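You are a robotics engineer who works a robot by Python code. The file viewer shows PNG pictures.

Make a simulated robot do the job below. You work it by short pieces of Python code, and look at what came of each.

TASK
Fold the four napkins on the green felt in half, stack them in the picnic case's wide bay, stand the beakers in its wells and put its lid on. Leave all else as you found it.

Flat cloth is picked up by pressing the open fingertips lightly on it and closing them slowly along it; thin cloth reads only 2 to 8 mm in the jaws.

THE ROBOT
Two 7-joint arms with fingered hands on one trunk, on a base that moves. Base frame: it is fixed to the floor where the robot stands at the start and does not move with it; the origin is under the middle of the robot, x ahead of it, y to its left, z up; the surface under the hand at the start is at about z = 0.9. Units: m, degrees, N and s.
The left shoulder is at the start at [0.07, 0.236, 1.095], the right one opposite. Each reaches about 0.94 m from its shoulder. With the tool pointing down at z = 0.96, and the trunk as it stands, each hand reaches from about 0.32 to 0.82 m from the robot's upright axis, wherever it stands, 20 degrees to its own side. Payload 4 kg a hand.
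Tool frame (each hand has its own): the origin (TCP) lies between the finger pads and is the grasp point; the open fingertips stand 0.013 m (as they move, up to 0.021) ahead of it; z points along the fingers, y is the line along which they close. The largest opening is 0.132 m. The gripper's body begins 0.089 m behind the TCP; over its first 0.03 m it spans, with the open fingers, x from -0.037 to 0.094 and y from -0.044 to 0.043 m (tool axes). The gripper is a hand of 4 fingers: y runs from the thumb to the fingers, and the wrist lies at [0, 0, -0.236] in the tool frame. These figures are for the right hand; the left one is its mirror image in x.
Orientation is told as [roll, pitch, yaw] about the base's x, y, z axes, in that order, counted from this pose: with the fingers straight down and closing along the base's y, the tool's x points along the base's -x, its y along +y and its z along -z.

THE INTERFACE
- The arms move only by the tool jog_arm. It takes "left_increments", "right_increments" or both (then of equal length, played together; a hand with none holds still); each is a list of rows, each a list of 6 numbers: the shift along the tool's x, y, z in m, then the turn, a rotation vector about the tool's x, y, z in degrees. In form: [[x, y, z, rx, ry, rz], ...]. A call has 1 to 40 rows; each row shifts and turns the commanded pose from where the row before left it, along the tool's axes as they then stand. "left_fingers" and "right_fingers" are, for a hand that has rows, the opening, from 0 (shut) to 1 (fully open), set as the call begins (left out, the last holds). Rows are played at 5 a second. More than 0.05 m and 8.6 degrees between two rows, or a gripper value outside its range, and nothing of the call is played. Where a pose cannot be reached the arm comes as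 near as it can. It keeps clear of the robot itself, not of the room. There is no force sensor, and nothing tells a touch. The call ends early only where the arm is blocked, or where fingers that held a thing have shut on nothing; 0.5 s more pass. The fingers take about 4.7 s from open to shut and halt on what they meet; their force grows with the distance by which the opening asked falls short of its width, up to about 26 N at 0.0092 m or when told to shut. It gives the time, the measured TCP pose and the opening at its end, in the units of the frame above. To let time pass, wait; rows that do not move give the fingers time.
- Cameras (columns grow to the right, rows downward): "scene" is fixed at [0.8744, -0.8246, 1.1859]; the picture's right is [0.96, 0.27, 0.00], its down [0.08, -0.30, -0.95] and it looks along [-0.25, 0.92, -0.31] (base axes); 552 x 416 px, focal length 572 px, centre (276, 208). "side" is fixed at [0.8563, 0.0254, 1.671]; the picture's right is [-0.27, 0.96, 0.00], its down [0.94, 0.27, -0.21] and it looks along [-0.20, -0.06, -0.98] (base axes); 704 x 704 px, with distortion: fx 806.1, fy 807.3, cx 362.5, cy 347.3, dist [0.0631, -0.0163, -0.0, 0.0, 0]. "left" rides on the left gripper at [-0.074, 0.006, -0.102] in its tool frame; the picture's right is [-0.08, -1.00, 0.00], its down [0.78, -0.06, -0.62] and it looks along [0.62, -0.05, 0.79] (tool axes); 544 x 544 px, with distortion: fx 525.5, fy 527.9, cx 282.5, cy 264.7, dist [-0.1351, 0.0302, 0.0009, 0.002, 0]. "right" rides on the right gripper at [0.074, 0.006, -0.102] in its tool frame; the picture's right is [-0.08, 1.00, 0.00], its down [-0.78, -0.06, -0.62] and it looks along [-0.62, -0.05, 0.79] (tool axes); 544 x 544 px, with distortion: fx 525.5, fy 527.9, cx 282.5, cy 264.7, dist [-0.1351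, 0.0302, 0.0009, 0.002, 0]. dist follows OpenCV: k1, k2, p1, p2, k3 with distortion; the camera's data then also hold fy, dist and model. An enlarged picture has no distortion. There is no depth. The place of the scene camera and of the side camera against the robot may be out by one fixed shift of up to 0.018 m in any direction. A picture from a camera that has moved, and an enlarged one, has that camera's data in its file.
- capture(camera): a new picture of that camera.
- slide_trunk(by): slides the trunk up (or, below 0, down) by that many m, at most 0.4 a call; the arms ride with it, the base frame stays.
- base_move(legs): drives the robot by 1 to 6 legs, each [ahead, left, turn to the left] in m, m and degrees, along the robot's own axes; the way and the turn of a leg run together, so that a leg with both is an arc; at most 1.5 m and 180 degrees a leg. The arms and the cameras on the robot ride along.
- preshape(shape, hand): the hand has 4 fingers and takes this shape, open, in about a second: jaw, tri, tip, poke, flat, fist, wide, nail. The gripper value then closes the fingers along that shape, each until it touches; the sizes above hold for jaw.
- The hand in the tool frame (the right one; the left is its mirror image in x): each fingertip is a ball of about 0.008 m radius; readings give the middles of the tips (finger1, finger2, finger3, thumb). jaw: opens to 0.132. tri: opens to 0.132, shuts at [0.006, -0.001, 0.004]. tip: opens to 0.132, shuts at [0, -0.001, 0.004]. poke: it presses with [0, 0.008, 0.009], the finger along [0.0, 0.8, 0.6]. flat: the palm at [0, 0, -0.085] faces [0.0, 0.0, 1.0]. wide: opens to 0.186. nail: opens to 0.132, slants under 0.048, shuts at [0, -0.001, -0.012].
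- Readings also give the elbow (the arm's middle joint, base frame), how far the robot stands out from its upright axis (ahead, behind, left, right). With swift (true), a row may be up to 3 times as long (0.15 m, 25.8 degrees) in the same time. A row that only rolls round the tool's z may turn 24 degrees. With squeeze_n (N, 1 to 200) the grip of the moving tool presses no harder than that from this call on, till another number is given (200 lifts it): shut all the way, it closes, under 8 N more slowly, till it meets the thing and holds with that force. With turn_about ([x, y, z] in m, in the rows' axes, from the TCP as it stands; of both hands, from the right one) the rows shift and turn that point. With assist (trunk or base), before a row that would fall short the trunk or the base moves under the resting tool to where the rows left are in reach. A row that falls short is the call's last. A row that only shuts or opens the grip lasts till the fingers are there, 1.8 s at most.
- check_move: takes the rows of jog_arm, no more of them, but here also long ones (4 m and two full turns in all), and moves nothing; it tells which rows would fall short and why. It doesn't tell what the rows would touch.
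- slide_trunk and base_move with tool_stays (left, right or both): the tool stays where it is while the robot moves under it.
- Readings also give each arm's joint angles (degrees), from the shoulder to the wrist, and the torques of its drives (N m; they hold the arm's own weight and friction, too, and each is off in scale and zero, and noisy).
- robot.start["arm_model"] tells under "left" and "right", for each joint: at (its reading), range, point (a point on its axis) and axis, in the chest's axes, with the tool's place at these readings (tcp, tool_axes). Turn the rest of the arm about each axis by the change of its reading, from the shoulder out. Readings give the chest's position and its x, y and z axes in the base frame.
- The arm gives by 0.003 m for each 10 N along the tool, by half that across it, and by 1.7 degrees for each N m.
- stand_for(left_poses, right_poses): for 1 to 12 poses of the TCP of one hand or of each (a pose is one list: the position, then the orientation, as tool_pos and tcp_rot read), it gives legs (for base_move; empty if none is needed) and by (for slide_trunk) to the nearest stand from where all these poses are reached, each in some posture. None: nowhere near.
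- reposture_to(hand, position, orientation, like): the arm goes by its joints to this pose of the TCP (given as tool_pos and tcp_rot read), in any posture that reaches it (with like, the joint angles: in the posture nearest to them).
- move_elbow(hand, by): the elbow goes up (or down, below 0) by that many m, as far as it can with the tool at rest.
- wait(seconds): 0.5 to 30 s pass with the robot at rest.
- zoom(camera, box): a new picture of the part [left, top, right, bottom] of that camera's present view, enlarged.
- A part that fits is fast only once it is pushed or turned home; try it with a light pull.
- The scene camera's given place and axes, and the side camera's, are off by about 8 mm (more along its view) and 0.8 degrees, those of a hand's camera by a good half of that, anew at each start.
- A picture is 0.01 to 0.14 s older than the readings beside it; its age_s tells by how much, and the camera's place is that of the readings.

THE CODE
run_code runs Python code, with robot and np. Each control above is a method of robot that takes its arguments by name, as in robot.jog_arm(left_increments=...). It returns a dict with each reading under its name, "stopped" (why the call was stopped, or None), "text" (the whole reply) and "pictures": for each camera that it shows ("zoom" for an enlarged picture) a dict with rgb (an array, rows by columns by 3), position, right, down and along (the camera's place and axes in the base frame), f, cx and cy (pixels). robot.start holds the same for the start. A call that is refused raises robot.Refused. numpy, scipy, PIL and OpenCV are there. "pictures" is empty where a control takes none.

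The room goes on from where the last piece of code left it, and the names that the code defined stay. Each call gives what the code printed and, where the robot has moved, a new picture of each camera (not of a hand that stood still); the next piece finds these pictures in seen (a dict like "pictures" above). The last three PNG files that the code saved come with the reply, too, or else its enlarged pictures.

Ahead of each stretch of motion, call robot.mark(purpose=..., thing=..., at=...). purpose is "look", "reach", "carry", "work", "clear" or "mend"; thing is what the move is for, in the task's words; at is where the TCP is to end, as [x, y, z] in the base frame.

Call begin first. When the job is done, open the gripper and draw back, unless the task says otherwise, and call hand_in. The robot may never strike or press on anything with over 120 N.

Request:
begin()

```text
The code runs in /workdir/runs/start0.
time: 0.0
left_tool_pos: [0.5546, 0.1445, 1.0491]
left_tcp_rot: [-0.3, 0.4, 0.1]
left_gripper_width: 0.132
left_shape: jaw
left_fingertips: [[-0.0229, 0.0734, 0.0039], [-0.0001, 0.0745, 0.0046], [0.0228, 0.0738, 0.0048], [0.0002, -0.0756, 0.0039]]
left_joint angles: [143.1, 15.3, -130.2, 85.2, -74.5, 52.4, -121.4]
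left_joint torques: [16.25, 1.52, 7.01, -7.39, -0.13, -0.07, 0.0]
left_elbow: [0.291, 0.3039, 1.356]
right_tool_pos: [0.5498, -0.3879, 1.0492]
right_tcp_rot: [0.2, -0.5, -0.3]
right_gripper_width: 0.132
right_shape: jaw
right_fingertips: [[0.0228, 0.0748, 0.0049], [0.0002, 0.074, 0.0038], [-0.023, 0.0748, 0.0041], [0.0001, -0.0748, 0.004]]
right_joint angles: [-31.3, 146.1, 32.6, 80.6, -83.7, 46.7, 25.4]
right_joint torques: [16.51, 6.04, 6.31, -5.21, -0.16, 0.1, 0.13]
right_elbow: [0.2468, -0.4151, 1.336]
trunk travel left (down, up): [-0.575, 0.365]
robot x, y, heading: [-0.0036, 0.0001, 0.0]
stands out: [0.66, 0.29, 0.38, 0.5]
chest position: [0.0037, -0.001, 1.0952]
chest axes: [[1.0, 0.0, -0.0036], [0.0, 1.0, 0.0008], [0.0036, -0.0008, 1.0]]
at 0 s; pictures: scene, right, left, side
```

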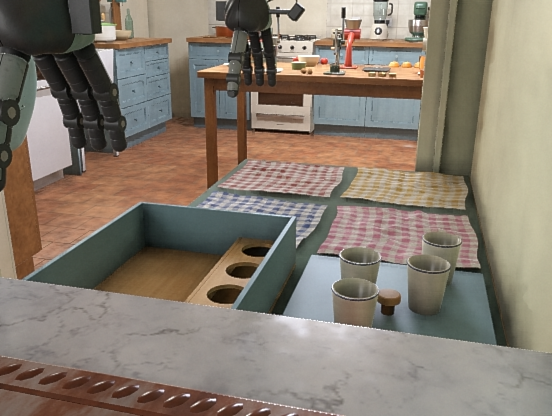

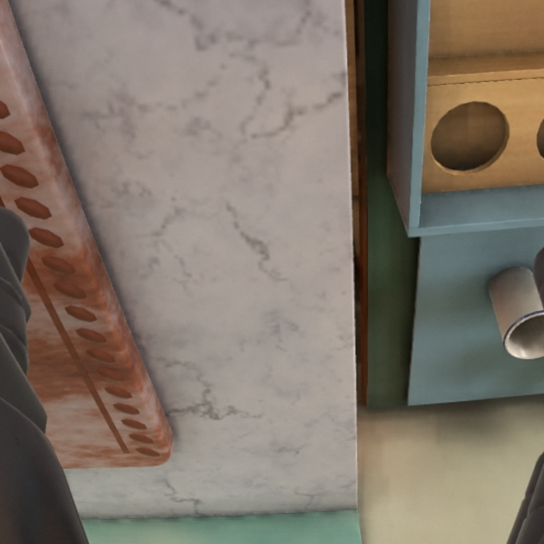

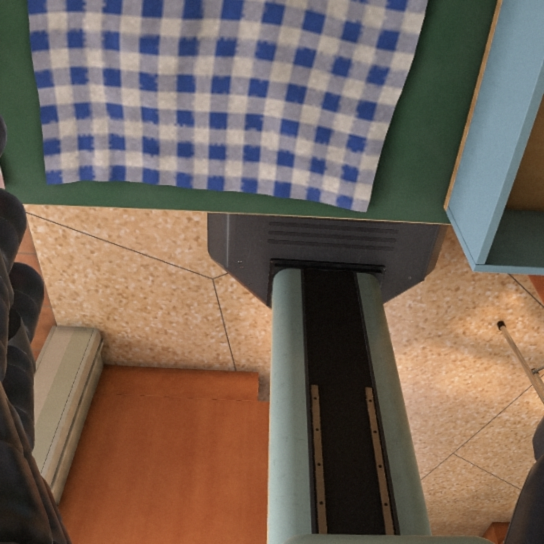

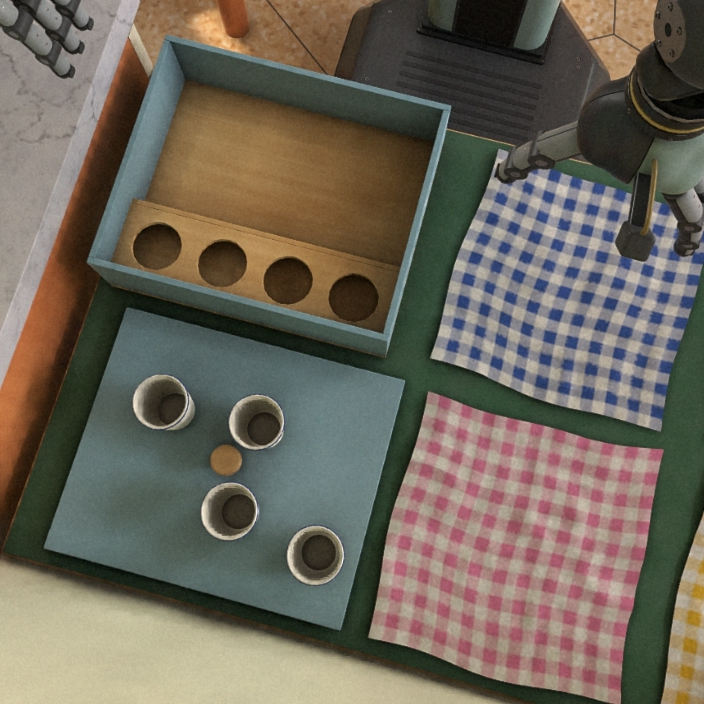

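```python
import os, json
print(os.listdir('.'))
print(robot.start.keys())
for k,v in robot.start['pictures'].items():
    print(k, {a:(b if a!='rgb' else b.shape) for a,b in v.items()})
print(robot.start['arm_model'])
print([m for m in dir(robot) if not m.startswith('_')])
z1=robot.zoom(camera='scene', box=[150,140,510,330])
```

```text
['now.json', '.link', '.new', '.mark', '.shown', 'printed.txt', 'pics']
dict_keys(['stopped', 'text', 'time', 'left_tool_pos', 'left_tcp_rot', 'left_gripper_width', 'left_shape', 'left_fingertips', 'left_joint angles', 'left_joint torques', 'left_elbow', 'right_tool_pos', 'right_tcp_rot', 'right_gripper_width', 'right_shape', 'right_fingertips', 'right_joint angles', 'right_joint torques', 'right_elbow', 'trunk travel left (down, up)', 'robot x, y, heading', 'stands out', 'chest position', 'chest axes', 'pictures', 'arm_model'])
scene {'position': array([ 0.8744, -0.8246,  1.1859]), 'right': array([0.9635, 0.2676, 0.    ]), 'down': array([ 0.0838, -0.3017, -0.9497]), 'along': array([-0.2542,  0.9151, -0.3131]), 'f': 571.5, 'cx': 276.0, 'cy': 208.0, 'age_s': 0.114, 'rgb': (416, 552, 3)}
right {'position': array([ 0.4744, -0.3825,  1.1506]), 'right': array([0.0817, 0.9966, 0.0057]), 'down': array([ 0.7787, -0.0674,  0.6239]), 'along': array([ 0.6221, -0.0466, -0.7815]), 'f': 525.5, 'cx': 282.5, 'cy': 264.7, 'fy': 527.9, 'dist': array([-0.1351,  0.0302,  0.0009,  0.002 ,  0.    ]), 'model': 'radial', 'age_s': 0.029, 'rgb': (544, 544, 3)}
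left {'position': array([0.6288, 0.1505, 1.1497]), 'right': array([ 0.0791, -0.9969,  0.004 ]), 'down': array([-0.78  , -0.0594,  0.623 ]), 'along': array([-0.6207, -0.0524, -0.7823]), 'f': 525.5, 'cx': 282.5, 'cy': 264.7, 'fy': 527.9, 'dist': array([-0.1351,  0.0302,  0.0009,  0.002 ,  0.    ]), 'model': 'radial', 'age_s': 0.023, 'rgb': (544, 544, 3)}
side {'position': array([0.8563, 0.0254, 1.671 ]), 'right': array([-0.2734,  0.9619,  0.    ]), 'down': array([ 0.9409,  0.2675, -0.2076]), 'along': array([-0.1997, -0.0568, -0.9782]), 'f': 806.1, 'cx': 362.5, 'cy': 347.3, 'fy': 807.3, 'dist': array([ 0.0631, -0.0163, -0.    ,  0.    ,  0.    ]), 'model': 'radial', 'age_s': 0.082, 'rgb': (704, 704, 3)}
{'left': {'at': [143.14, 15.29, -130.22, 85.23, -74.53, 52.38, -121.45], 'range': [[-66.0, 170.0], [-23.0, 147.0], [-147.0, 147.0], [2.0, 144.0], [-84.0, 84.0], [-115.0, 115.0], [-172.0, 172.0]], 'point': [[0.0661, 0.1631, 0.0004], [0.0661, 0.2364, 0.0003], [0.1261, 0.2639, 0.081], [0.2861, 0.3051, 0.2621], [0.4941, 0.1157, 0.2425], [0.5471, 0.1479, 0.1943], [0.547, 0.1475, 0.1393]], 'axis': [[0.0, -1.0, 0.0008], [-0.8022, 0.0005, 0.597], [-0.5759, -0.2643, -0.7737], [0.5109, 0.6225, -0.5929], [-0.5208, -0.3246, -0.7895], [-0.5228, 0.8524, -0.0055], [0.0006, 0.0069, 1.0]], 'slides': [False, False, False, False, False, False, False], 'tcp': [0.5469, 0.1463, -0.042], 'tool_axes': [[-1.0, -0.0013, 0.0006], [-0.0013, 1.0, -0.0069], [-0.0006, -0.0069, -1.0]]}, 'right': {'at': [-31.27, 146.13, 32.59, 80.58, -83.68, 46.73, 25.41], 'range': [[-66.0, 170.0], [-23.0, 147.0], [-147.0, 147.0], [2.0, 144.0], [-84.0, 84.0], [-115.0, 115.0], [-172.0, 172.0]], 'point': [[0.0661, -0.1614, 0.0006], [0.0661, -0.2346, 0.0007], [0.1107, -0.2927, 0.0749], [0.2424, -0.414, 0.2423], [0.5131, -0.3355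, 0.2487], [0.5383, -0.387, 0.1952], [0.5392, -0.3869, 0.1402]], 'axis': [[0.0, -1.0, 0.0008], [-0.8566, 0.0004, 0.516], [0.4285, -0.5567, 0.7117], [-0.2192, 0.7001, 0.6796], [0.2792, -0.6224, 0.7312], [0.9051, 0.4249, 0.0161], [0.0166, 0.0025, -0.9999]], 'slides': [False, False, False, False, False, False, False], 'tcp': [0.5422, -0.3864, -0.0411], 'tool_axes': [[-0.9999, 0.0046, -0.0166], [0.0046, 1.0, 0.0026], [0.0166, 0.0025, -0.9999]]}}
['Refused', 'start']
at 0 s; pictures: 002_zoom.png
```

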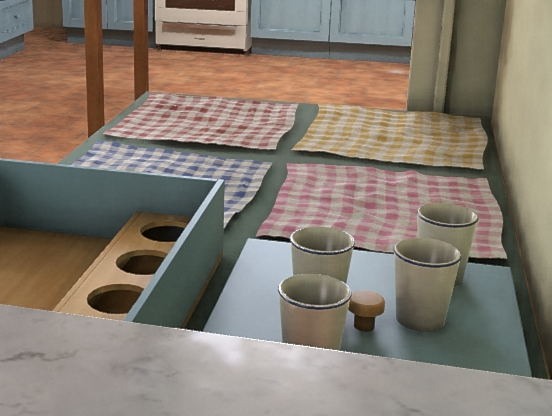

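```python
import cv2
from PIL import Image
from scipy.spatial.transform import Rotation as Rot
np.set_printoptions(precision=4, suppress=True, linewidth=160)
def K(c): return np.array([[c['f'],0,c['cx']],[0,c.get('fy',c['f']),c['cy']],[0,0,1.]])
def Rm(c): return np.array([c['right'],c['down'],c['along']]).T
def ray(c,u,v):
    d=c.get('dist',None)
    if d is None: d=np.zeros(5)
    p=cv2.undistortPointsIter(np.array([[[u,v]]],float),K(c),np.array(d,float),None,None,(3,50,1e-9))[0,0]
    r=Rm(c)@np.array([p[0],p[1],1.]); return np.array(c['position'],float), r/np.linalg.norm(r)
def onz(c,u,v,z):
    o,r=ray(c,u,v); return o+r*(z-o[2])/r[2]
def proj(c,P):
    P=np.atleast_2d(np.array(P,float))
    q=(P-c['position'])@Rm(c)
    d=c.get('dist',None)
    if d is None: d=np.zeros(5)
    return cv2.projectPoints(q,np.zeros(3),np.zeros(3),K(c),np.array(d,float))[0][:,0]
def tri(*obs):
    A=np.zeros((3,3));b=np.zeros(3);rs=[]
    for c,u,v in obs:
        o,r=ray(c,u,v);M=np.eye(3)-np.outer(r,r);A+=M;b+=M@o;rs.append((o,M))
    P=np.linalg.solve(A,b)
    return P,[round(float(np.linalg.norm(M@(P-o))),4) for o,M in rs]
def save(img,name,s=1):
    im=Image.fromarray(np.asarray(img).astype(np.uint8))
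    if s!=1: im=im.resize((int(im.width*s),int(im.height*s)),Image.LANCZOS)
    im.save(name)
S0=robot.start['pictures']
Z={}
Z['case']=robot.zoom(camera='side', box=[70,10,470,410])['pictures']['zoom']
Z['lid']=robot.zoom(camera='side', box=[30,280,430,680])['pictures']['zoom']
Z['nap']=robot.zoom(camera='side', box=[350,350,704,704])['pictures']['zoom']
for k,v in Z.items(): print(k,{a:(b if a!='rgb' else b.shape) for a,b in v.items()})
```

```text
case {'position': array([0.8563, 0.0254, 1.671 ]), 'right': array([-0.2734,  0.9619,  0.    ]), 'down': array([ 0.9409,  0.2675, -0.2076]), 'along': array([-0.1997, -0.0568, -0.9782]), 'f': 1427.8, 'cx': 513.8, 'cy': 591.6, 'age_s': 0.082, 'rgb': (704, 704, 3)}
lid {'position': array([0.8563, 0.0254, 1.671 ]), 'right': array([-0.2734,  0.9619,  0.    ]), 'down': array([ 0.9409,  0.2675, -0.2076]), 'along': array([-0.1997, -0.0568, -0.9782]), 'f': 1431.4, 'cx': 584.1, 'cy': 119.7, 'age_s': 0.082, 'rgb': (704, 704, 3)}
nap {'position': array([0.8563, 0.0254, 1.671 ]), 'right': array([-0.2734,  0.9619,  0.    ]), 'down': array([ 0.9409,  0.2675, -0.2076]), 'along': array([-0.1997, -0.0568, -0.9782]), 'f': 1619.3, 'cx': 25.0, 'cy': -4.5, 'age_s': 0.082, 'rgb': (704, 704, 3)}
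at 0 s; pictures: 003_zoom.png, 004_zoom.png, 005_zoom.png
```

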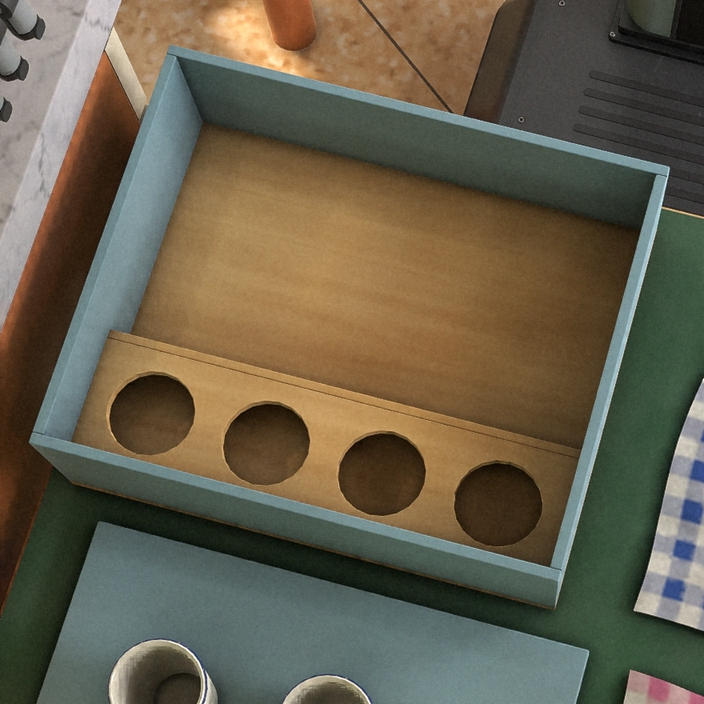

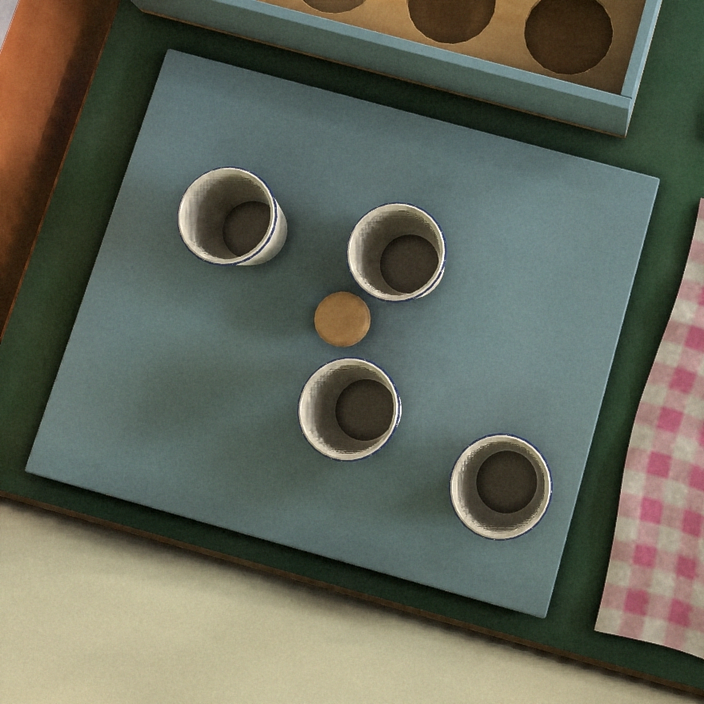

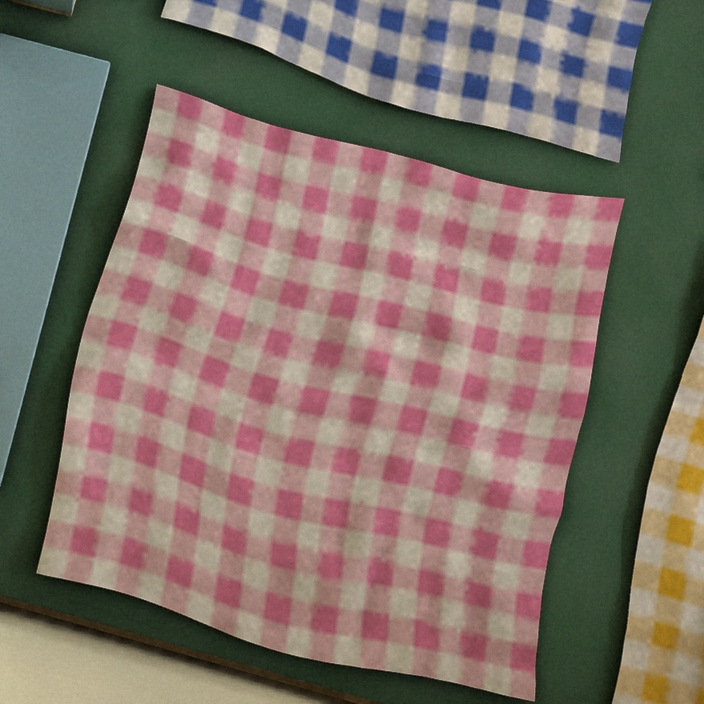

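```python
Z['sc']=z1['pictures']['zoom']
sd,sc,L0,R0=S0['side'],S0['scene'],S0['left'],S0['right']
print('blue near corner',tri((L0,366,211),(sd,499,150)))
print('case top near +y',tri((L0,472,269),(Z['case'],669,168)))
print('case top far +y',tri((Z['sc'],223,180),(Z['case'],559,571)))
print('case top far -y',tri((R0,411,237),(Z['case'],30,441)))
print('case top near +y sc',tri((sc,141,203),(Z['case'],669,168),(L0,472,269)))
print('lid near +y',tri((Z['sc'],247,239),(Z['lid'],659,178)))
print('lid far +y',tri((Z['sc'],509,267),(Z['lid'],546,617)))
print('lid far -y',tri((R0,407,405),(Z['lid'],25,471)))
print('pink near +y',tri((Z['sc'],287,163),(Z['nap'],624,199)))
print('pink far +y',tri((Z['sc'],487,178),(Z['nap'],535,700)))
print('pink far -y',tri((Z['sc'],507,259),(Z['nap'],37,573)))
print('knob top',tri((Z['sc'],367,298),(Z['lid'],342,319)))
for n,a,b in [('A',(314,290),(229,216)),('B',(322,239),(396,251)),('C',(427,251),(349,409)),('D',(447,214),(500,486))]:
    print('beaker',n,tri((Z['sc'],*a),(Z['lid'],*b)))
print('well0',tri((R0,469,136),(Z['case'],152,413)))
print('well3',tri((Z['sc'],168,232),(Z['case'],498,503)))
Z['sc2']=robot.zoom(camera='scene', box=[190,140,350,260])['pictures']['zoom']
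Z['sc3']=robot.zoom(camera='scene', box=[330,140,490,260])['pictures']['zoom']
Z['sc4']=robot.zoom(camera='scene', box=[310,215,480,343])['pictures']['zoom']
```

```text
blue near corner (array([0.4065, 0.0637, 0.7929]), [0.0007, 0.0007])
case top near +y (array([ 0.4098, -0.0024,  0.8659]), [0.0002, 0.0002])
case top far +y (array([0.6778, 0.0011, 0.8915]), [0.0011, 0.0011])
case top far -y (array([ 0.6824, -0.3153,  0.872 ]), [0.0029, 0.0029])
case top near +y sc (array([0.4164, 0.0008, 0.885 ]), [0.0102, 0.0042, 0.008])
lid near +y (array([0.7008, 0.0288, 0.8169]), [0.0034, 0.0034])
lid far +y (array([0.9652, 0.034 , 0.8152]), [0.0006, 0.0006])
lid far -y (array([ 0.9721, -0.2835,  0.7954]), [0.0034, 0.0034])
pink near +y (array([0.6967, 0.3088, 0.8146]), [0.0039, 0.0039])
pink far +y (array([0.9547, 0.3158, 0.8151]), [0.0006, 0.0006])
pink far -y (array([0.9652, 0.0628, 0.8114]), [0.0005, 0.0005])
knob top (array([ 0.8369, -0.1249,  0.8406]), [0.0009, 0.0009])
beaker A (array([ 0.8001, -0.1967,  0.8773]), [0.0013, 0.0013])
beaker B (array([ 0.7935, -0.1005,  0.8808]), [0.0014, 0.0014])
beaker C (array([ 0.8832, -0.0993,  0.8794]), [0.0005, 0.0005])
beaker D (array([ 0.8995, -0.0089,  0.8814]), [0.0005, 0.0005])
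well0 (array([ 0.6346, -0.269 ,  0.8264]), [0.0024, 0.0024])
well3 (array([ 0.6354, -0.0469,  0.8478]), [0.0033, 0.0033])
at 0 s; pictures: 006_zoom.png, 007_zoom.png, 008_zoom.png
```

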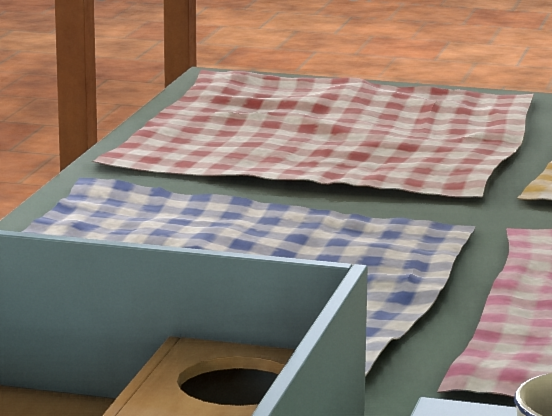

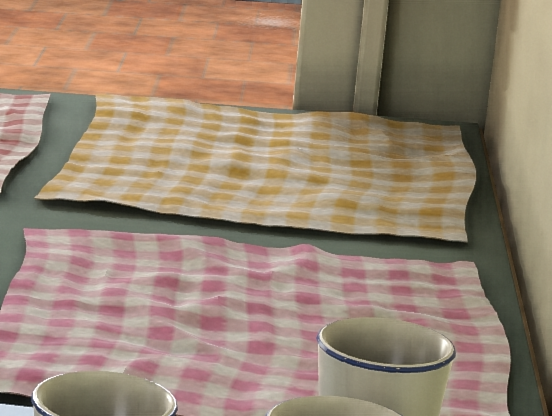

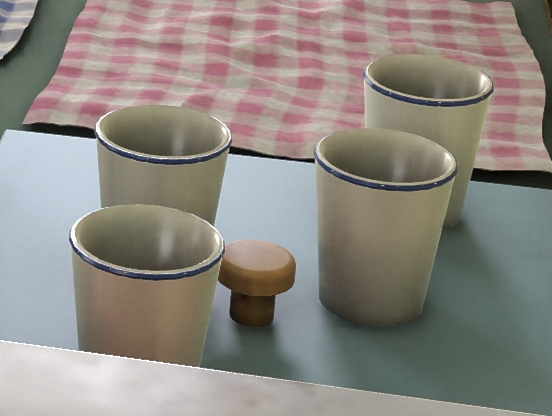

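```python
for n,p in dict(base_l=(208,240),base_l2=(222,270),base_l3=(262,305),base_r=(440,250),base_r2=(385,300),orange1=(104,366),orange2=(258,373),orange3=(262,400),orange4=(60,520),green1=(103,335),green2=(55,505),green3=(50,327),stick=(501,324)).items():
    print(n,onz(L0,*p,0),onz(L0,*p,0.25))
for n,p in dict(b1=(335,75),b2=(355,20),b3=(610,75),b4=(560,0),leg=(235,32),w1=(130,25),w2=(152,75)).items():
    print(n,onz(sd,*p,0),onz(sd,*p,0.25))
print('counter edge',[onz(R0,*p,0.9) for p in [(345,0),(358,510)]],[onz(sd,*p,0.9) for p in [(140,0),(0,380)]],[onz(sc,*p,0.9) for p in [(0,278),(552,352)]])
a=robot.zoom(camera='left', box=[0,180,364,544])
b=robot.zoom(camera='side', box=[100,0,360,260])
c=robot.zoom(camera='scene', box=[0,0,276,300])
```

```text
base_l [-0.214   0.2811  0.    ] [-0.0307  0.2527  0.25  ]
base_l2 [-0.3153  0.2424  0.    ] [-0.11    0.2224  0.25  ]
base_l3 [-0.4404  0.1223  0.    ] [-0.2079  0.1285  0.25  ]
base_r [-0.1985 -0.3572  0.    ] [-0.0186 -0.2468  0.25  ]
base_r2 [-0.3933 -0.2407  0.    ] [-0.171  -0.1556  0.25  ]
orange1 [-0.7634  0.6413  0.    ] [-0.4606  0.5346  0.25  ]
orange2 [-0.7519  0.1192  0.    ] [-0.4517  0.126   0.25  ]
orange3 [-0.8984  0.098   0.    ] [-0.5663  0.1094  0.25  ]
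orange4 [-1.9834  1.0554  0.    ] [-1.4153  0.8586  0.25  ]
green1 [-0.6113  0.6226  0.    ] [-0.3416  0.52    0.25  ]
green2 [-1.8215  1.0443  0.    ] [-1.2887  0.8499  0.25  ]
green3 [-0.5909  0.7926  0.    ] [-0.3257  0.653   0.25  ]
stick [-0.4683 -0.6329  0.    ] [-0.2297 -0.4626  0.25  ]
b1 [-0.0735 -0.3038 -0.    ] [ 0.0656 -0.2545  0.25  ]
b2 [-0.2174 -0.2978  0.    ] [-0.0567 -0.2494  0.25  ]
b3 [-0.2396  0.2935  0.    ] [-0.0757  0.2534  0.25  ]
b4 [-0.3919  0.142   0.    ] [-0.2051  0.1246  0.25  ]
leg [-0.1124 -0.5529  0.    ] [ 0.0325 -0.4664  0.25  ]
w1 [-0.0615 -0.7868  0.    ] [ 0.0758 -0.6653  0.25  ]
w2 [ 0.0418 -0.7     0.    ] [ 0.1636 -0.5915  0.25  ]
counter edge [array([ 0.5258, -0.3574,  0.9   ]), array([ 0.9984, -0.347 ,  0.9   ])] [array([ 0.4023, -0.3486,  0.9   ]), array([ 0.8246, -0.3447,  0.9   ])] [array([ 0.4022, -0.326 ,  0.9   ]), array([ 0.9946, -0.3234,  0.9   ])]
at 0 s; pictures: 009_zoom.png, 010_zoom.png, 011_zoom.png
```

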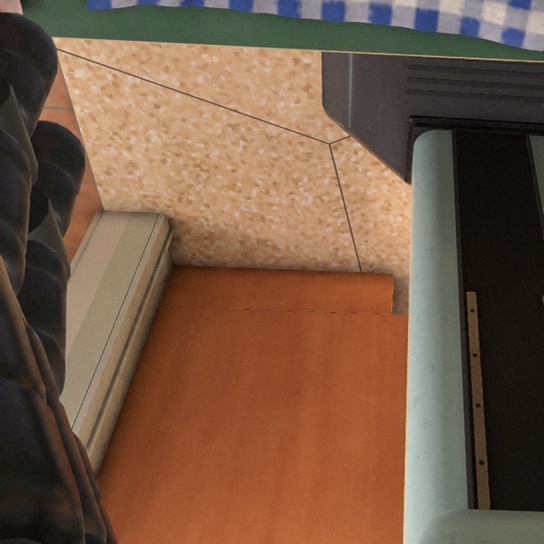

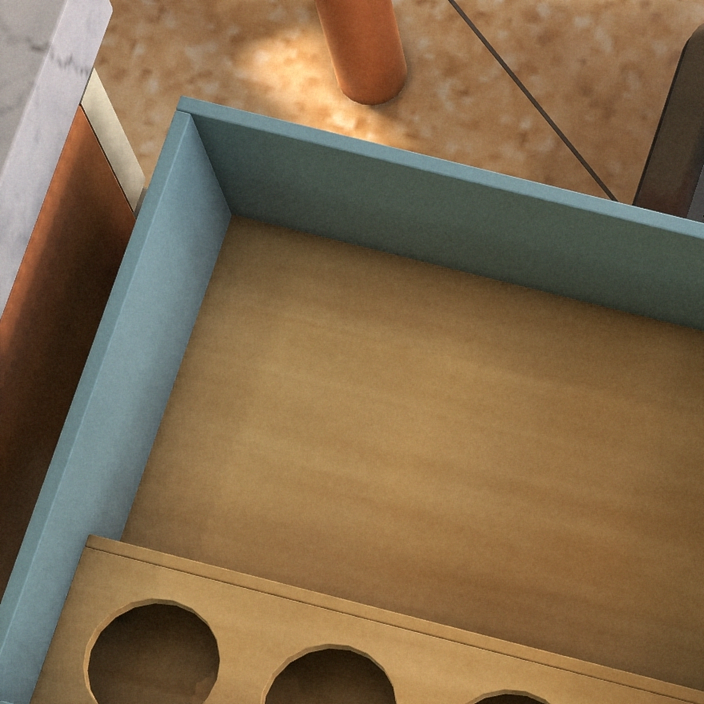

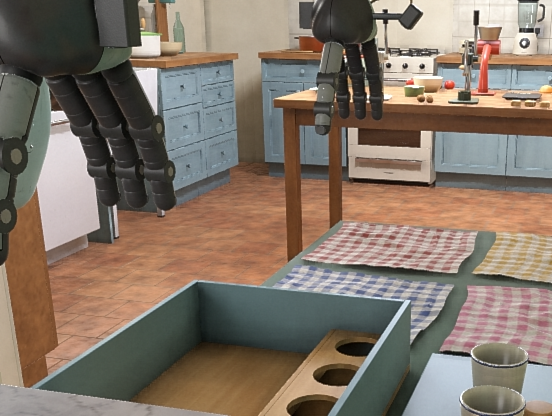

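```python
import time
from scipy.optimize import least_squares
R00=np.diag([-1.,1,-1])
def RR(rpy): return Rot.from_euler('xyz',rpy,degrees=True).as_matrix()@R00
def RPY(R): return Rot.from_matrix(R@R00.T).as_euler('xyz',degrees=True)
AM=robot.start['arm_model']
def fk(h,q,full=False):
    m=AM[h];R=np.eye(3);t=np.zeros(3);pts=[]
    for i in range(7):
        a=np.array(m['axis'][i]);a=a/np.linalg.norm(a);p=np.array(m['point'][i])
        pts.append(R@p+t)
        Ri=Rot.from_rotvec(a*np.radians(q[i]-m['at'][i])).as_matrix()
        t=R@(p-Ri@p)+t;R=R@Ri
    P=R@np.array(m['tcp'])+t;RT=R@np.array(m['tool_axes']).T
    return (P,RT,np.array(pts)) if full else (P,RT)
def ik(h,P,R,base=(0,0,0),cz=1.095,q0=None):
    Rb=Rot.from_euler('z',base[2],degrees=True).as_matrix()
    Pc=Rb.T@(np.array(P)-np.array([base[0]+0.007,base[1],cz]));Rc=Rb.T@R
    rg=np.array(AM[h]['range']);q0=np.array(AM[h]['at'] if q0 is None else q0)
    def f(q):
        p,r=fk(h,q)
        return np.r_[(p-Pc)*100,Rot.from_matrix(r@Rc.T).as_rotvec()*30,(q-q0)*0.0005]
    s=least_squares(f,np.clip(q0,rg[:,0]+3.1,rg[:,1]-3.1),bounds=(rg[:,0]+3,rg[:,1]-3),max_nfev=80)
    return s.x,np.linalg.norm(s.fun[:3])/100,np.degrees(np.linalg.norm(s.fun[3:6])/30)
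st=robot.start
for h in ['left','right']:
    R=RR(st[h+'_tcp_rot']);c=S0[h]
    print(h,R.T@(c['position']-np.array(st[h+'_tool_pos'])),(R.T@Rm(c)).T.round(4).tolist())
zt=0.805
for n,p in dict(red_near_m=(93,162),red_near_p=(199,70),red_far_p=(532,95),red_far_m=(484,197),blue_near_p=(76,180),blue_far_p=(475,227),pink_near_p=(507,229),table_c=(192,67)).items(): print(n,onz(Z['sc2'],*p,0.813))
for n,p in dict(y_near_m=(35,198),y_near_p=(97,96),y_far_p=(459,125),y_far_m=(467,241),table_c=(480,124)).items(): print(n,onz(Z['sc3'],*p,0.813))
for n,p in dict(blue_far_m=(431,357),blue_far_p=(661,430),blue_near_m=(499,150),yel_far_m=(662,697)).items(): print(n,onz(sd,*p,0.80))
print([onz(L0,*p,0.795) for p in [(47,183),(366,211),(25,204),(446,223)]])
def P6(p,yaw=90,pitch=0,roll=0): return list(p)+[roll,pitch,yaw]
for nm,xs,yc in [('blue',(0.42,0.67),0.19),('pink',(0.71,0.95),0.19),('red',(0.42,0.67),0.49),('yel',(0.71,0.95),0.49),('bay',(0.44,0.58),-0.16)]:
    r=robot.stand_for(left_poses=[P6([x,yc+0.09,0.81]) for x in xs],right_poses=[P6([x,yc-0.09,0.81]) for x in xs])
    print(nm,r if r is None else r.get('text'))
```

```text
left [-0.0735  0.0053 -0.1011] [[-0.0773, -0.997, 0.0007], [0.7844, -0.0613, -0.6172], [0.6153, -0.0472, 0.7869]]
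right [ 0.0745  0.0054 -0.102 ] [[-0.0765, 0.997, -0.0016], [-0.7845, -0.0612, -0.6173], [-0.6155, -0.0461, 0.7867]]
red_near_m [0.3951 0.3824 0.813 ]
red_near_p [0.3806 0.6572 0.813 ]
red_far_p [0.6538 0.6473 0.813 ]
red_far_m [0.6664 0.3738 0.813 ]
blue_near_p [0.3998 0.3393 0.813 ]
blue_far_p [0.6723 0.3107 0.813 ]
pink_near_p [0.6919 0.312  0.813 ]
table_c [0.3718 0.6656 0.813 ]
y_near_m [0.6878 0.3774 0.813 ]
y_near_p [0.6898 0.6541 0.813 ]
y_far_p [0.9554 0.6387 0.813 ]
y_far_m [0.9515 0.3601 0.813 ]
table_c [0.9703 0.6458 0.813 ]
blue_far_m [0.6683 0.0504 0.8   ]
blue_far_p [0.678  0.3073 0.8   ]
blue_near_m [0.4109 0.0631 0.8   ]
yel_far_m [0.9386 0.3586 0.8   ]
[array([0.4152, 0.3189, 0.795 ]), array([0.4071, 0.0643, 0.795 ]), array([0.3944, 0.3415, 0.795 ]), array([ 0.4012, -0.0039,  0.795 ])]
blue legs: [[0.075, 0.15, 0.0]]
by: 0.0
pink legs: None
by: None
red legs: [[0.15, 0.225, 0.0], [0.0, 0.0, 15.0]]
by: -0.1
yel legs: None
by: None
bay legs: [[0.075, 0.0, 0.0]]
by: 0.0
at 0 s; pictures: scene, side
```

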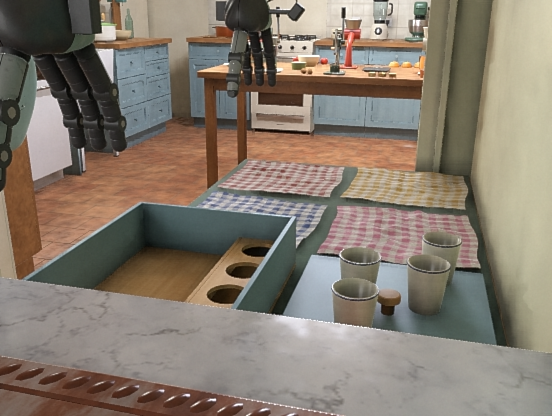

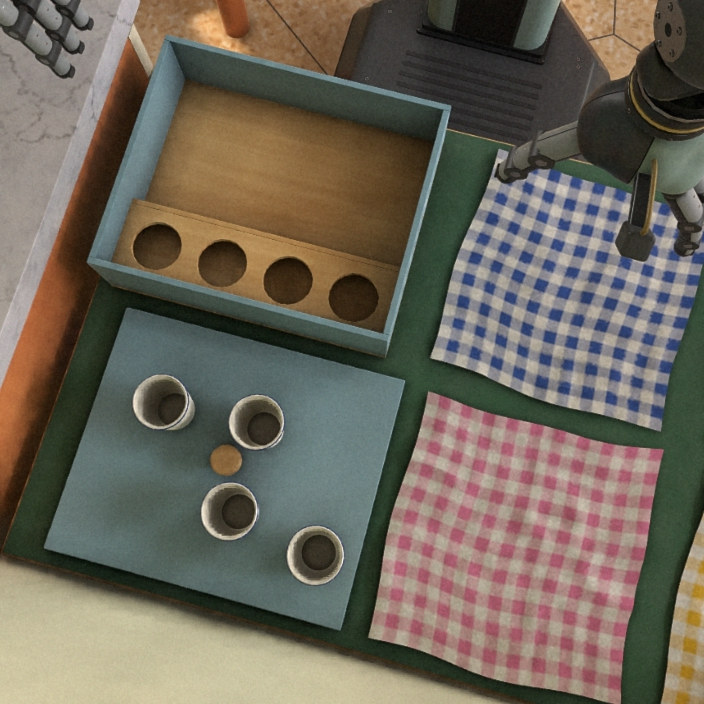

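```python
def Rx(a): return Rot.from_euler('x',a,degrees=True).as_matrix()
def Ry(a): return Rot.from_euler('y',a,degrees=True).as_matrix()
def Rz(a): return Rot.from_euler('z',a,degrees=True).as_matrix()
def OR(yaw=90,fwd=0,side=0):
    # fwd: fingers lean toward +x ; side: fingers lean toward +y
    return Rx(side)@Ry(-fwd)@Rz(yaw)@R00
t0=time.time()
for cz,fw in [(1.095,0),(1.0,0),(1.2,0),(1.15,25)]:
    print('cz',cz,'fwd',fw)
    for y in [-0.15,0.0,0.09,0.25,0.4,0.55]:
        s=''
        for x in [0.25,0.3,0.35,0.5,0.65,0.7,0.75,0.8,0.85,0.9]:
            q,e,a=ik('left',[x,y,0.81],OR(90,fw),cz=cz,q0=[130,20,-130,85,-70,50,-30])
            s+=' %4.2f:%s'%(x,'ok ' if e<0.002 and a<1 else '%3d'%(e*1000))
        print('%5.2f'%y,s)
print(time.time()-t0)
```

```text
cz 1.095 fwd 0
-0.15  0.25:ok  0.30:ok  0.35:ok  0.50:ok  0.65: 30 0.70: 46 0.75: 64 0.80: 85 0.85:109 0.90:135
 0.00  0.25:ok  0.30:ok  0.35:ok  0.50:ok  0.65:ok  0.70:  5 0.75: 27 0.80: 51 0.85: 76 0.90:103
 0.09  0.25: 33 0.30:  8 0.35:ok  0.50:ok  0.65:ok  0.70:ok  0.75: 16 0.80: 40 0.85: 64 0.90: 91
 0.25  0.25: 64 0.30: 34 0.35:  4 0.50:ok  0.65:ok  0.70:ok  0.75: 10 0.80: 33 0.85: 58 0.90: 84
 0.40  0.25: 73 0.30: 48 0.35: 20 0.50:ok  0.65:ok  0.70:ok  0.75: 20 0.80: 43 0.85: 67 0.90: 93
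 0.55  0.25:ok  0.30:109 0.35: 75 0.50:ok  0.65:  3 0.70: 23 0.75: 43 0.80: 66 0.85: 90 0.90:116
cz 1.0 fwd 0
-0.15  0.25:ok  0.30:ok  0.35:ok  0.50:ok  0.65: 31 0.70: 46 0.75: 63 0.80: 83 0.85:107 0.90:132
 0.00  0.25:ok  0.30:ok  0.35:ok  0.50:ok  0.65:ok  0.70: 10 0.75: 31 0.80: 53 0.85: 76 0.90:102
 0.09  0.25: 34 0.30:  8 0.35:ok  0.50:ok  0.65:ok  0.70:ok  0.75: 21 0.80: 43 0.85: 66 0.90: 91
 0.25  0.25: 67 0.30: 35 0.35:  4 0.50:ok  0.65:ok  0.70:ok  0.75: 16 0.80: 38 0.85: 61 0.90: 85
 0.40  0.25: 94 0.30: 70 0.35: 52 0.50:ok  0.65:ok  0.70:  5 0.75: 26 0.80: 48 0.85: 70 0.90: 94
 0.55  0.25:210 0.30:173 0.35:135 0.50: 22 0.65: 10 0.70: 30 0.75: 49 0.80: 70 0.85: 92 0.90:117
cz 1.2 fwd 0
-0.15  0.25:ok  0.30:ok  0.35:ok  0.50:ok  0.65: 35 0.70: 52 0.75: 71 0.80: 93 0.85:119 0.90:147
 0.00  0.25:ok  0.30:ok  0.35:ok  0.50:ok  0.65:ok  0.70:  9 0.75: 32 0.80: 57 0.85: 84 0.90:112
 0.09  0.25:  8 0.30:ok  0.35:ok  0.50:ok  0.65:ok  0.70:ok  0.75: 20 0.80: 44 0.85: 71 0.90:100
 0.25  0.25: 37 0.30:  9 0.35:ok  0.50:ok  0.65:ok  0.70:ok  0.75: 12 0.80: 37 0.85: 63 0.90: 92
 0.40  0.25:ok  0.30:ok  0.35:ok  0.50:ok  0.65:ok  0.70:ok  0.75: 21 0.80: 45 0.85: 72 0.90:100
 0.55  0.25:ok  0.30:ok  0.35:ok  0.50:ok  0.65:  2 0.70: 23 0.75: 45 0.80: 70 0.85: 97 0.90:126
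cz 1.15 fwd 25
-0.15  0.25: 41 0.30: 26 0.35: 13 0.50:ok  0.65:ok  0.70:ok  0.75: 14 0.80: 36 0.85: 72 0.90: 99
 0.00  0.25: 16 0.30:ok  0.35:ok  0.50:ok  0.65:ok  0.70:ok  0.75:ok  0.80:ok  0.85: 25 0.90: 55
 0.09  0.25: 57 0.30: 41 0.35: 19 0.50:ok  0.65:ok  0.70:ok  0.75:ok  0.80:ok  0.85:  9 0.90: 39
 0.25  0.25:124 0.30: 91 0.35: 57 0.50:ok  0.65:ok  0.70:ok  0.75:ok  0.80:ok  0.85:ok  0.90: 28
 0.40  0.25: 47 0.30: 33 0.35: 11 0.50:ok  0.65:ok  0.70:ok  0.75:ok  0.80:ok  0.85:  7 0.90: 38
 0.55  0.25:ok  0.30:ok  0.35:ok  0.50:ok  0.65:ok  0.70:ok  0.75:ok  0.80:  7 0.85: 36 0.90: 69
10.541824579238892
at 0 s; pictures: none, as the robot has not moved
```

```python
from scipy.spatial.transform import Slerp
ST=dict(robot.start)
def meas(h): return np.array(ST[h+'_tool_pos'],float),RR(ST[h+'_tcp_rot'])
CMD={h:meas(h) for h in ('left','right')}
def upd(r):
    for k,v in r.items():
        if k!='pictures': ST[k]=v
def show(r=None):
    for h in ('left','right'):
        P,R=meas(h);Pc,Rc=CMD[h]
        print(h,P,np.round(ST[h+'_tcp_rot'],1),'w',ST[h+'_gripper_width'],'err',((P-Pc)*1000).round(1),round(np.degrees(Rot.from_matrix(R@Rc.T).magnitude()),1),'q',ST[h+'_joint angles'],'tq',ST[h+'_joint torques'][:4])
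    print('t',ST['time'],'base',ST['robot x, y, heading'],'chest',ST['chest position'],'stopped',ST['stopped'])
def dense(wps,blend=0.4,n=60):
    # wps: list of (P,R); rounded corners
    m=len(wps)-1
    Ps=np.array([w[0] for w in wps],float)
    rots=Rot.from_matrix(np.array([w[1] for w in wps]))
    sl=Slerp(np.arange(m+1),rots)
    s=np.linspace(0,m,m*n+1)
    P=np.stack([np.interp(s,np.arange(m+1),Ps[:,i]) for i in range(3)],1)
    for k in range(1,m):
        b=blend[k-1] if hasattr(blend,'__len__') else blend
        if b<=0: continue
        A=Ps[k]+(Ps[k-1]-Ps[k])*b;B=Ps[k]+(Ps[k+1]-Ps[k])*b
        idx=np.where(np.abs(s-k)<=b)[0];u=((s[idx]-k+b)/(2*b))[:,None]
        P[idx]=(1-u)**2*A+2*u*(1-u)*Ps[k]+u**2*B
    return s,P,sl
def plan(step=0.04,ang=7.5,blend=0.4,ease=True,nrows=None,**hands):
    D={h:dense([CMD[h]]+[(np.array(p,float),R) for p,R in w],blend) for h,w in hands.items() if w}
    s=list(D.values())[0][0];cost=np.zeros(len(s)-1)
    for h,(s_,P,sl) in D.items():
        rs=sl(s);cost=np.maximum(cost,np.maximum(np.linalg.norm(np.diff(P,axis=0),axis=1)/step,np.degrees((rs[:-1].inv()*rs[1:]).magnitude())/ang))
    c=np.r_[0,np.cumsum(cost+1e-9)];T=c[-1]
    n=max(1,int(np.ceil(T+(1.0 if ease and T>1.5 else 0)))) if nrows is None else nrows
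    w=np.ones(n)
    if ease and n>=3: w[0]=0.5;w[-1]=0.5
    ss=np.interp(np.cumsum(w)/w.sum()*T,c,s);ss[-1]=s[-1]
    out={}
    for h,(s_,P,sl) in D.items():
        out[h]=[(np.array([np.interp(x,s,P[:,i]) for i in range(3)]),sl(min(x,s[-1])).as_matrix()) for x in ss]
    return out
def torows(h,poses):
    P,R=CMD[h];rows=[]
    for P2,R2 in poses:
        rows.append([float(x) for x in np.r_[R.T@(P2-P),Rot.from_matrix(R.T@R2).as_rotvec(degrees=True)]]);P,R=P2,R2
    return rows
def chk(pl):
    r=robot.check_move(**{h+'_increments':torows(h,p) for h,p in pl.items()});print(r['text']);return r
def play(pl,lf=None,rf=None,quiet=False,**kw):
    a={h+'_increments':torows(h,p) for h,p in pl.items()}
    if lf is not None: a['left_fingers']=lf
    if rf is not None: a['right_fingers']=rf
    r=robot.jog_arm(**a,**kw);upd(r)
    for h,p in pl.items(): CMD[h]=p[-1]
    if not quiet or r['stopped']: show()
    if r['stopped']:
        print('STOPPED',r['text'])
        for h in pl: CMD[h]=meas(h)
        raise RuntimeError('stopped: '+str(r['stopped']))
    return r
def resync():
    for h in CMD: CMD[h]=meas(h)
def hold(n=1,hs=('left','right')): return {h:[CMD[h]]*n for h in hs}
U=OR(90)
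pl=plan(left=[([0.36,0.09,0.98],U)],right=[([0.36,-0.09,0.98],U)])
print(len(pl['left']));chk(pl)
for n,p in dict(a=(40,250),b=(0,262),c=(20,282),d=(207,185),e=(417,165)).items(): print(n,onz(sc,*p,0))
```

```text
14
right hand would fall short: row 13, 14 (row 13: joint 2, 5 at its end (1 is at the shoulder); short by 0.011 m and 2.0 degrees; another posture of the arm reaches the last pose; with assist the robot looks for a place from which the rows are in reach)
left fingertips at the last pose, as now bent (base frame): [[0.285, 0.114, 0.976], [0.285, 0.091, 0.976], [0.285, 0.068, 0.976], [0.435, 0.091, 0.977]]
right fingertips at the last pose, as now bent (base frame): [[0.285, -0.113, 0.976], [0.285, -0.09, 0.976], [0.284, -0.067, 0.976], [0.434, -0.089, 0.977]]
a [-1.1261  1.5987  0.    ]
b [-1.2204  1.405   0.    ]
c [-0.9611  1.2318  0.    ]
d [-0.7387  3.0364  0.    ]
e [0.7625 4.1018 0.    ]
at 0 s; pictures: scene, side
```

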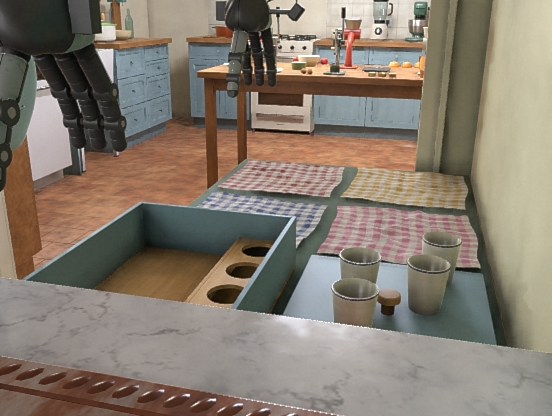

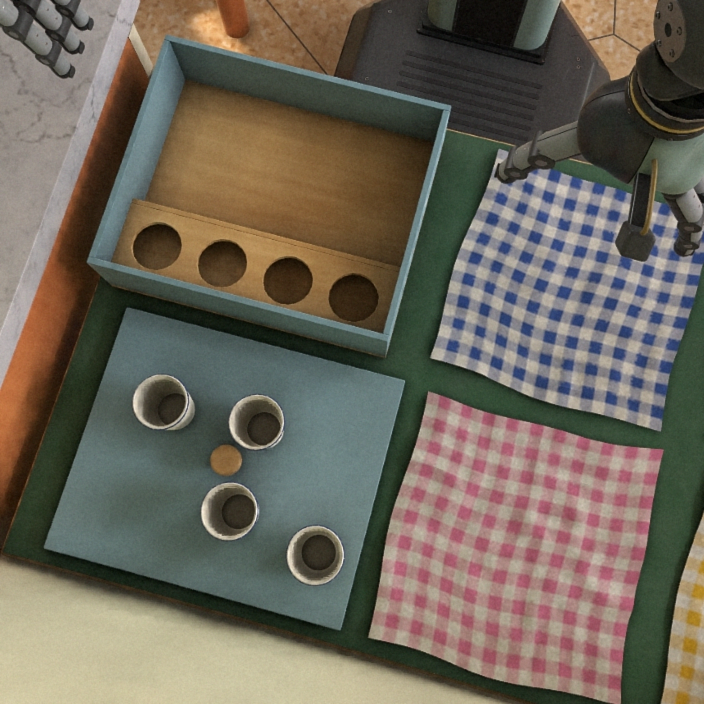

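```python
def _rod(a,t):
    Kx=np.array([[0,-a[2],a[1]],[a[2],0,-a[0]],[-a[1],a[0],0]]);return np.eye(3)+np.sin(t)*Kx+(1-np.cos(t))*Kx@Kx
AX={h:np.array(AM[h]['axis'])/np.linalg.norm(AM[h]['axis'],axis=1)[:,None] for h in AM};PT={h:np.array(AM[h]['point']) for h in AM}
def fkj(h,q):
    m=AM[h];R=np.eye(3);t=np.zeros(3);pts=[];ax=[]
    for i in range(7):
        p=PT[h][i];pts.append(R@p+t);ax.append(R@AX[h][i])
        Ri=_rod(AX[h][i],np.radians(q[i]-m['at'][i]));t=R@(p-Ri@p)+t;R=R@Ri
    P=R@np.array(m['tcp'])+t;RT=R@np.array(m['tool_axes']).T
    ax=np.array(ax);pts=np.array(pts)
    return P,RT,np.r_[np.cross(ax,P-pts).T,ax.T],pts
def ik2(h,P,R,q0,base=(0,0,0),cz=1.095,mg=1.0):
    Rb=Rz(base[2]);Pc=Rb.T@(np.array(P)-np.array([base[0]+0.007,base[1],cz]));Rc=Rb.T@R
    rg=np.array(AM[h]['range']);q0=np.array(q0,float);W=np.r_[100,100,100,30,30,30.]
    def f(q):
        p,r,J,_=fkj(h,q);return np.r_[np.r_[p-Pc,Rot.from_matrix(r@Rc.T).as_rotvec()]*W,(q-q0)*0.0003]
    def jac(q): return np.r_[fkj(h,q)[2]*W[:,None]*np.pi/180,np.eye(7)*0.0003]
    s=least_squares(f,np.clip(q0,rg[:,0]+mg+.01,rg[:,1]-mg-.01),jac,bounds=(rg[:,0]+mg,rg[:,1]-mg),max_nfev=60)
    return s.x,np.linalg.norm(s.fun[:3])/100+0.3*np.linalg.norm(s.fun[3:6])/30
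rng=np.random.default_rng(0)
for h,y in [('right',-0.09),('left',0.09)]:
  for P in [[0.4,y,0.98],[0.4,y,0.81],[0.69,y,0.81]]:
    rg=np.array(AM[h]['range']);sol=[]
    for i in range(40):
        q,e=ik2(h,P,U,rng.uniform(rg[:,0],rg[:,1]))
        if e<0.001: sol.append(q)
    sol.sort(key=lambda q:q[0]);print(h,P,len(sol))
    last=None
    for q in sol:
        if last is None or np.abs(q-last).max()>15: print('   ',q.round(0),'elbow',fkj(h,q)[3][3].round(2));last=q
```

```text
right [0.4, -0.09, 0.98] 6
    [128.  29. -96. 122. -83.  35.   4.] elbow [ 0.32 -0.37  0.2 ]
right [0.4, -0.09, 0.81] 10
    [101.  28. -97. 125. -83.   7.   7.] elbow [ 0.38 -0.37  0.06]
    [ 124.   21. -124.  127.  -55.   14.   11.] elbow [ 0.35 -0.33  0.18]
right [0.69, -0.09, 0.81] 11
    [  98.   -4. -116.   31.  -83.   27.  -55.] elbow [ 0.41 -0.18  0.04]
    [ 99. -22. 121.  31.  83.  28.  82.] elbow [ 0.4  -0.13  0.04]
    [ 100.   -3. -121.   36.  -79.   32.  -51.] elbow [ 0.41 -0.19  0.05]
    [ 108.   -3. -141.   51.  -58.   46.  -31.] elbow [ 0.4  -0.2   0.09]
left [0.4, 0.09, 0.98] 9
    [128.  28. -96. 121. -83.  35.   4.] elbow [0.32 0.37 0.2 ]
    [ 147.   24. -118.  124.  -58.   42.    8.] elbow [0.26 0.35 0.27]
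    [ 168.    7. -146.  125.  -19.   47.   19.] elbow [0.16 0.26 0.33]
left [0.4, 0.09, 0.81] 4
    [101.  28. -97. 125. -83.   7.   7.] elbow [0.38 0.37 0.06]
    [ 124.   20. -124.  127.  -55.   14.   12.] elbow [0.35 0.33 0.18]
left [0.69, 0.09, 0.81] 10
    [  98.   -4. -117.   31.  -83.   28.  -55.] elbow [0.41 0.18 0.04]
    [ 99. -22. 121.  31.  83.  28.  82.] elbow [0.4  0.13 0.04]
    [ 102.   -3. -125.   38.  -76.   35.  -48.] elbow [0.41 0.19 0.05]
at 0 s; pictures: none, as the robot has not moved
```

```python
qa=np.array(ST['right_joint angles'])
for tgt in [[0.36,-0.09,1.0],[0.36,-0.09,1.05]]:
    qb,e=ik2('right',tgt,U,[147,24,-118,124,-58,42,8]);print(qb.round(0),e)
    for t in np.linspace(0,1,9):
        p,r,J,pts=fkj('right',qa+(qb-qa)*t);print(round(t,2),(p+[0,0,1.095]).round(2),'elbow',(pts[3]+[0,0,1.095]).round(2),'z',r[:,2].round(2))
# reach table for the common posture family
def best(h,P,R,base=(0,0,0),cz=1.095):
    b=None
    for q0 in ([140,22,-120,120,-58,35,8],[110,0,-140,60,-55,45,-30],[125,-10,-140,80,-60,50,-40]):
        q,e=ik2(h,P,R,q0,base,cz)
        if b is None or e<b[1]: b=(q,e)
        if e<0.001: break
    return b
for z in [0.81,1.03]:
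  for cz in [1.095,1.16]:
    print('z',z,'cz',cz)
    for y in [-0.3,-0.2,-0.1,0.0,0.09,0.25,0.4]:
        print('%5.2f'%y,''.join(' %4.2f:%s'%(x,'ok ' if e<0.001 else '%3d'%(e*1000)) for x in [0.3,0.35,0.4,0.5,0.6,0.65,0.7,0.73] for q,e in [best('left',[x,y,z],U,cz=cz)]))
```

```text
[ 151.   27. -114.  129.  -59.   45.   14.] 4.1400739657803465e-08
0.0 [ 0.54 -0.39  1.05] elbow [ 0.24 -0.41  1.34] z [ 0.02  0.   -1.  ]
0.12 [ 0.47 -0.5   1.08] elbow [ 0.13 -0.49  1.32] z [ 0.18  0.13 -0.98]
0.25 [ 0.43 -0.52  1.04] elbow [ 0.06 -0.55  1.25] z [ 0.3   0.35 -0.89]
0.38 [ 0.44 -0.46  0.99] elbow [ 0.05 -0.58  1.16] z [ 0.32  0.6  -0.73]
0.5 [ 0.47 -0.33  0.99] elbow [ 0.11 -0.58  1.1 ] z [ 0.21  0.78 -0.59]
0.62 [ 0.46 -0.19  1.02] elbow [ 0.2  -0.56  1.09] z [-0.01  0.82 -0.57]
0.75 [ 0.42 -0.08  1.04] elbow [ 0.27 -0.51  1.16] z [-0.17  0.69 -0.7 ]
0.88 [ 0.36 -0.05  1.02] elbow [ 0.29 -0.44  1.27] z [-0.17  0.39 -0.91]
1.0 [ 0.35 -0.09  1.  ] elbow [ 0.23 -0.37  1.37] z [ 0. -0. -1.]
[ 156.   27. -113.  124.  -62.   53.    9.] 3.870699530338987e-08
0.0 [ 0.54 -0.39  1.05] elbow [ 0.24 -0.41  1.34] z [ 0.02  0.   -1.  ]
0.12 [ 0.47 -0.5   1.09] elbow [ 0.13 -0.49  1.32] z [ 0.19  0.15 -0.97]
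0.25 [ 0.43 -0.52  1.05] elbow [ 0.06 -0.55  1.25] z [ 0.32  0.38 -0.87]
0.38 [ 0.44 -0.46  1.01] elbow [ 0.05 -0.58  1.16] z [ 0.34  0.63 -0.69]
0.5 [ 0.47 -0.34  1.02] elbow [ 0.11 -0.58  1.1 ] z [ 0.21  0.82 -0.54]
0.62 [ 0.46 -0.2   1.05] elbow [ 0.2  -0.56  1.1 ] z [-0.02  0.85 -0.53]
0.75 [ 0.41 -0.09  1.08] elbow [ 0.27 -0.51  1.17] z [-0.2   0.7  -0.69]
0.88 [ 0.37 -0.05  1.07] elbow [ 0.27 -0.44  1.28] z [-0.18  0.39 -0.9 ]
1.0 [ 0.35 -0.09  1.05] elbow [ 0.21 -0.36  1.39] z [ 0. -0. -1.]
z 0.81 cz 1.095
-0.30  0.30:100 0.35: 93 0.40: 92 0.50:109 0.60:149 0.65:175 0.70:204 0.73:222
-0.20  0.30:  5 0.35:ok  0.40:ok  0.50: 17 0.60: 65 0.65: 94 0.70:125 0.73:144
-0.10  0.30:ok  0.35:ok  0.40:ok  0.50:ok  0.60:ok  0.65: 20 0.70: 53 0.73: 76
 0.00  0.30:ok  0.35:ok  0.40:ok  0.50:ok  0.60:ok  0.65:ok  0.70: 10 0.73: 37
 0.09  0.30:  4 0.35:ok  0.40:ok  0.50:ok  0.60:ok  0.65:ok  0.70:ok  0.73: 14
 0.25  0.30: 50 0.35:ok  0.40:ok  0.50:ok  0.60:ok  0.65:ok  0.70:ok  0.73:  2
 0.40  0.30: 52 0.35: 14 0.40:ok  0.50:ok  0.60:ok  0.65:ok  0.70:ok  0.73: 22
z 0.81 cz 1.16
-0.30  0.30:102 0.35: 95 0.40: 94 0.50:111 0.60:151 0.65:178 0.70:208 0.73:227
-0.20  0.30:  9 0.35:ok  0.40:ok  0.50: 19 0.60: 68 0.65: 98 0.70:130 0.73:150
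-0.10  0.30:ok  0.35:ok  0.40:ok  0.50:ok  0.60:ok  0.65: 24 0.70: 57 0.73: 81
 0.00  0.30:ok  0.35:ok  0.40:ok  0.50:ok  0.60:ok  0.65:ok  0.70: 12 0.73: 39
 0.09  0.30:ok  0.35:ok  0.40:ok  0.50:ok  0.60:ok  0.65:ok  0.70:ok  0.73: 15
 0.25  0.30: 27 0.35:ok  0.40:ok  0.50:ok  0.60:ok  0.65:ok  0.70:ok  0.73:  1
 0.40  0.30: 14 0.35:ok  0.40:ok  0.50:ok  0.60:ok  0.65:ok  0.70:ok  0.73: 20
z 1.03 cz 1.095
-0.30  0.30: 63 0.35: 73 0.40: 85 0.50:117 0.60:160 0.65:186 0.70:213 0.73:230
-0.20  0.30:ok  0.35:ok  0.40:ok  0.50: 32 0.60: 78 0.65:104 0.70:134 0.73:154
-0.10  0.30:ok  0.35:ok  0.40:ok  0.50:ok  0.60:  5 0.65: 40 0.70: 79 0.73:104
 0.00  0.30:ok  0.35:ok  0.40:ok  0.50:ok  0.60:ok  0.65: 12 0.70: 52 0.73: 76
 0.09  0.30:ok  0.35:ok  0.40:ok  0.50:ok  0.60:ok  0.65:ok  0.70: 37 0.73: 61
 0.25  0.30:ok  0.35:ok  0.40:ok  0.50:ok  0.60:ok  0.65:ok  0.70: 31 0.73: 55
 0.40  0.30:121 0.35: 79 0.40: 57 0.50: 14 0.60: 11 0.65: 29 0.70: 56 0.73: 77
z 1.03 cz 1.16
-0.30  0.30: 75 0.35: 78 0.40: 86 0.50:113 0.60:155 0.65:180 0.70:207 0.73:225
-0.20  0.30:ok  0.35:ok  0.40:ok  0.50: 26 0.60: 73 0.65: 99 0.70:127 0.73:146
-0.10  0.30:ok  0.35:ok  0.40:ok  0.50:ok  0.60:ok  0.65: 27 0.70: 64 0.73: 89
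 0.00  0.30:ok  0.35:ok  0.40:ok  0.50:ok  0.60:ok  0.65:ok  0.70: 32 0.73: 57
 0.09  0.30:ok  0.35:ok  0.40:ok  0.50:ok  0.60:ok  0.65:ok  0.70: 14 0.73: 40
 0.25  0.30: 31 0.35:ok  0.40:ok  0.50:ok  0.60:ok  0.65:ok  0.70:  6 0.73: 32
 0.40  0.30: 92 0.35: 63 0.40: 32 0.50:ok  0.60:ok  0.65:ok  0.70: 29 0.73: 53
at 0 s; pictures: none, as the robot has not moved
```

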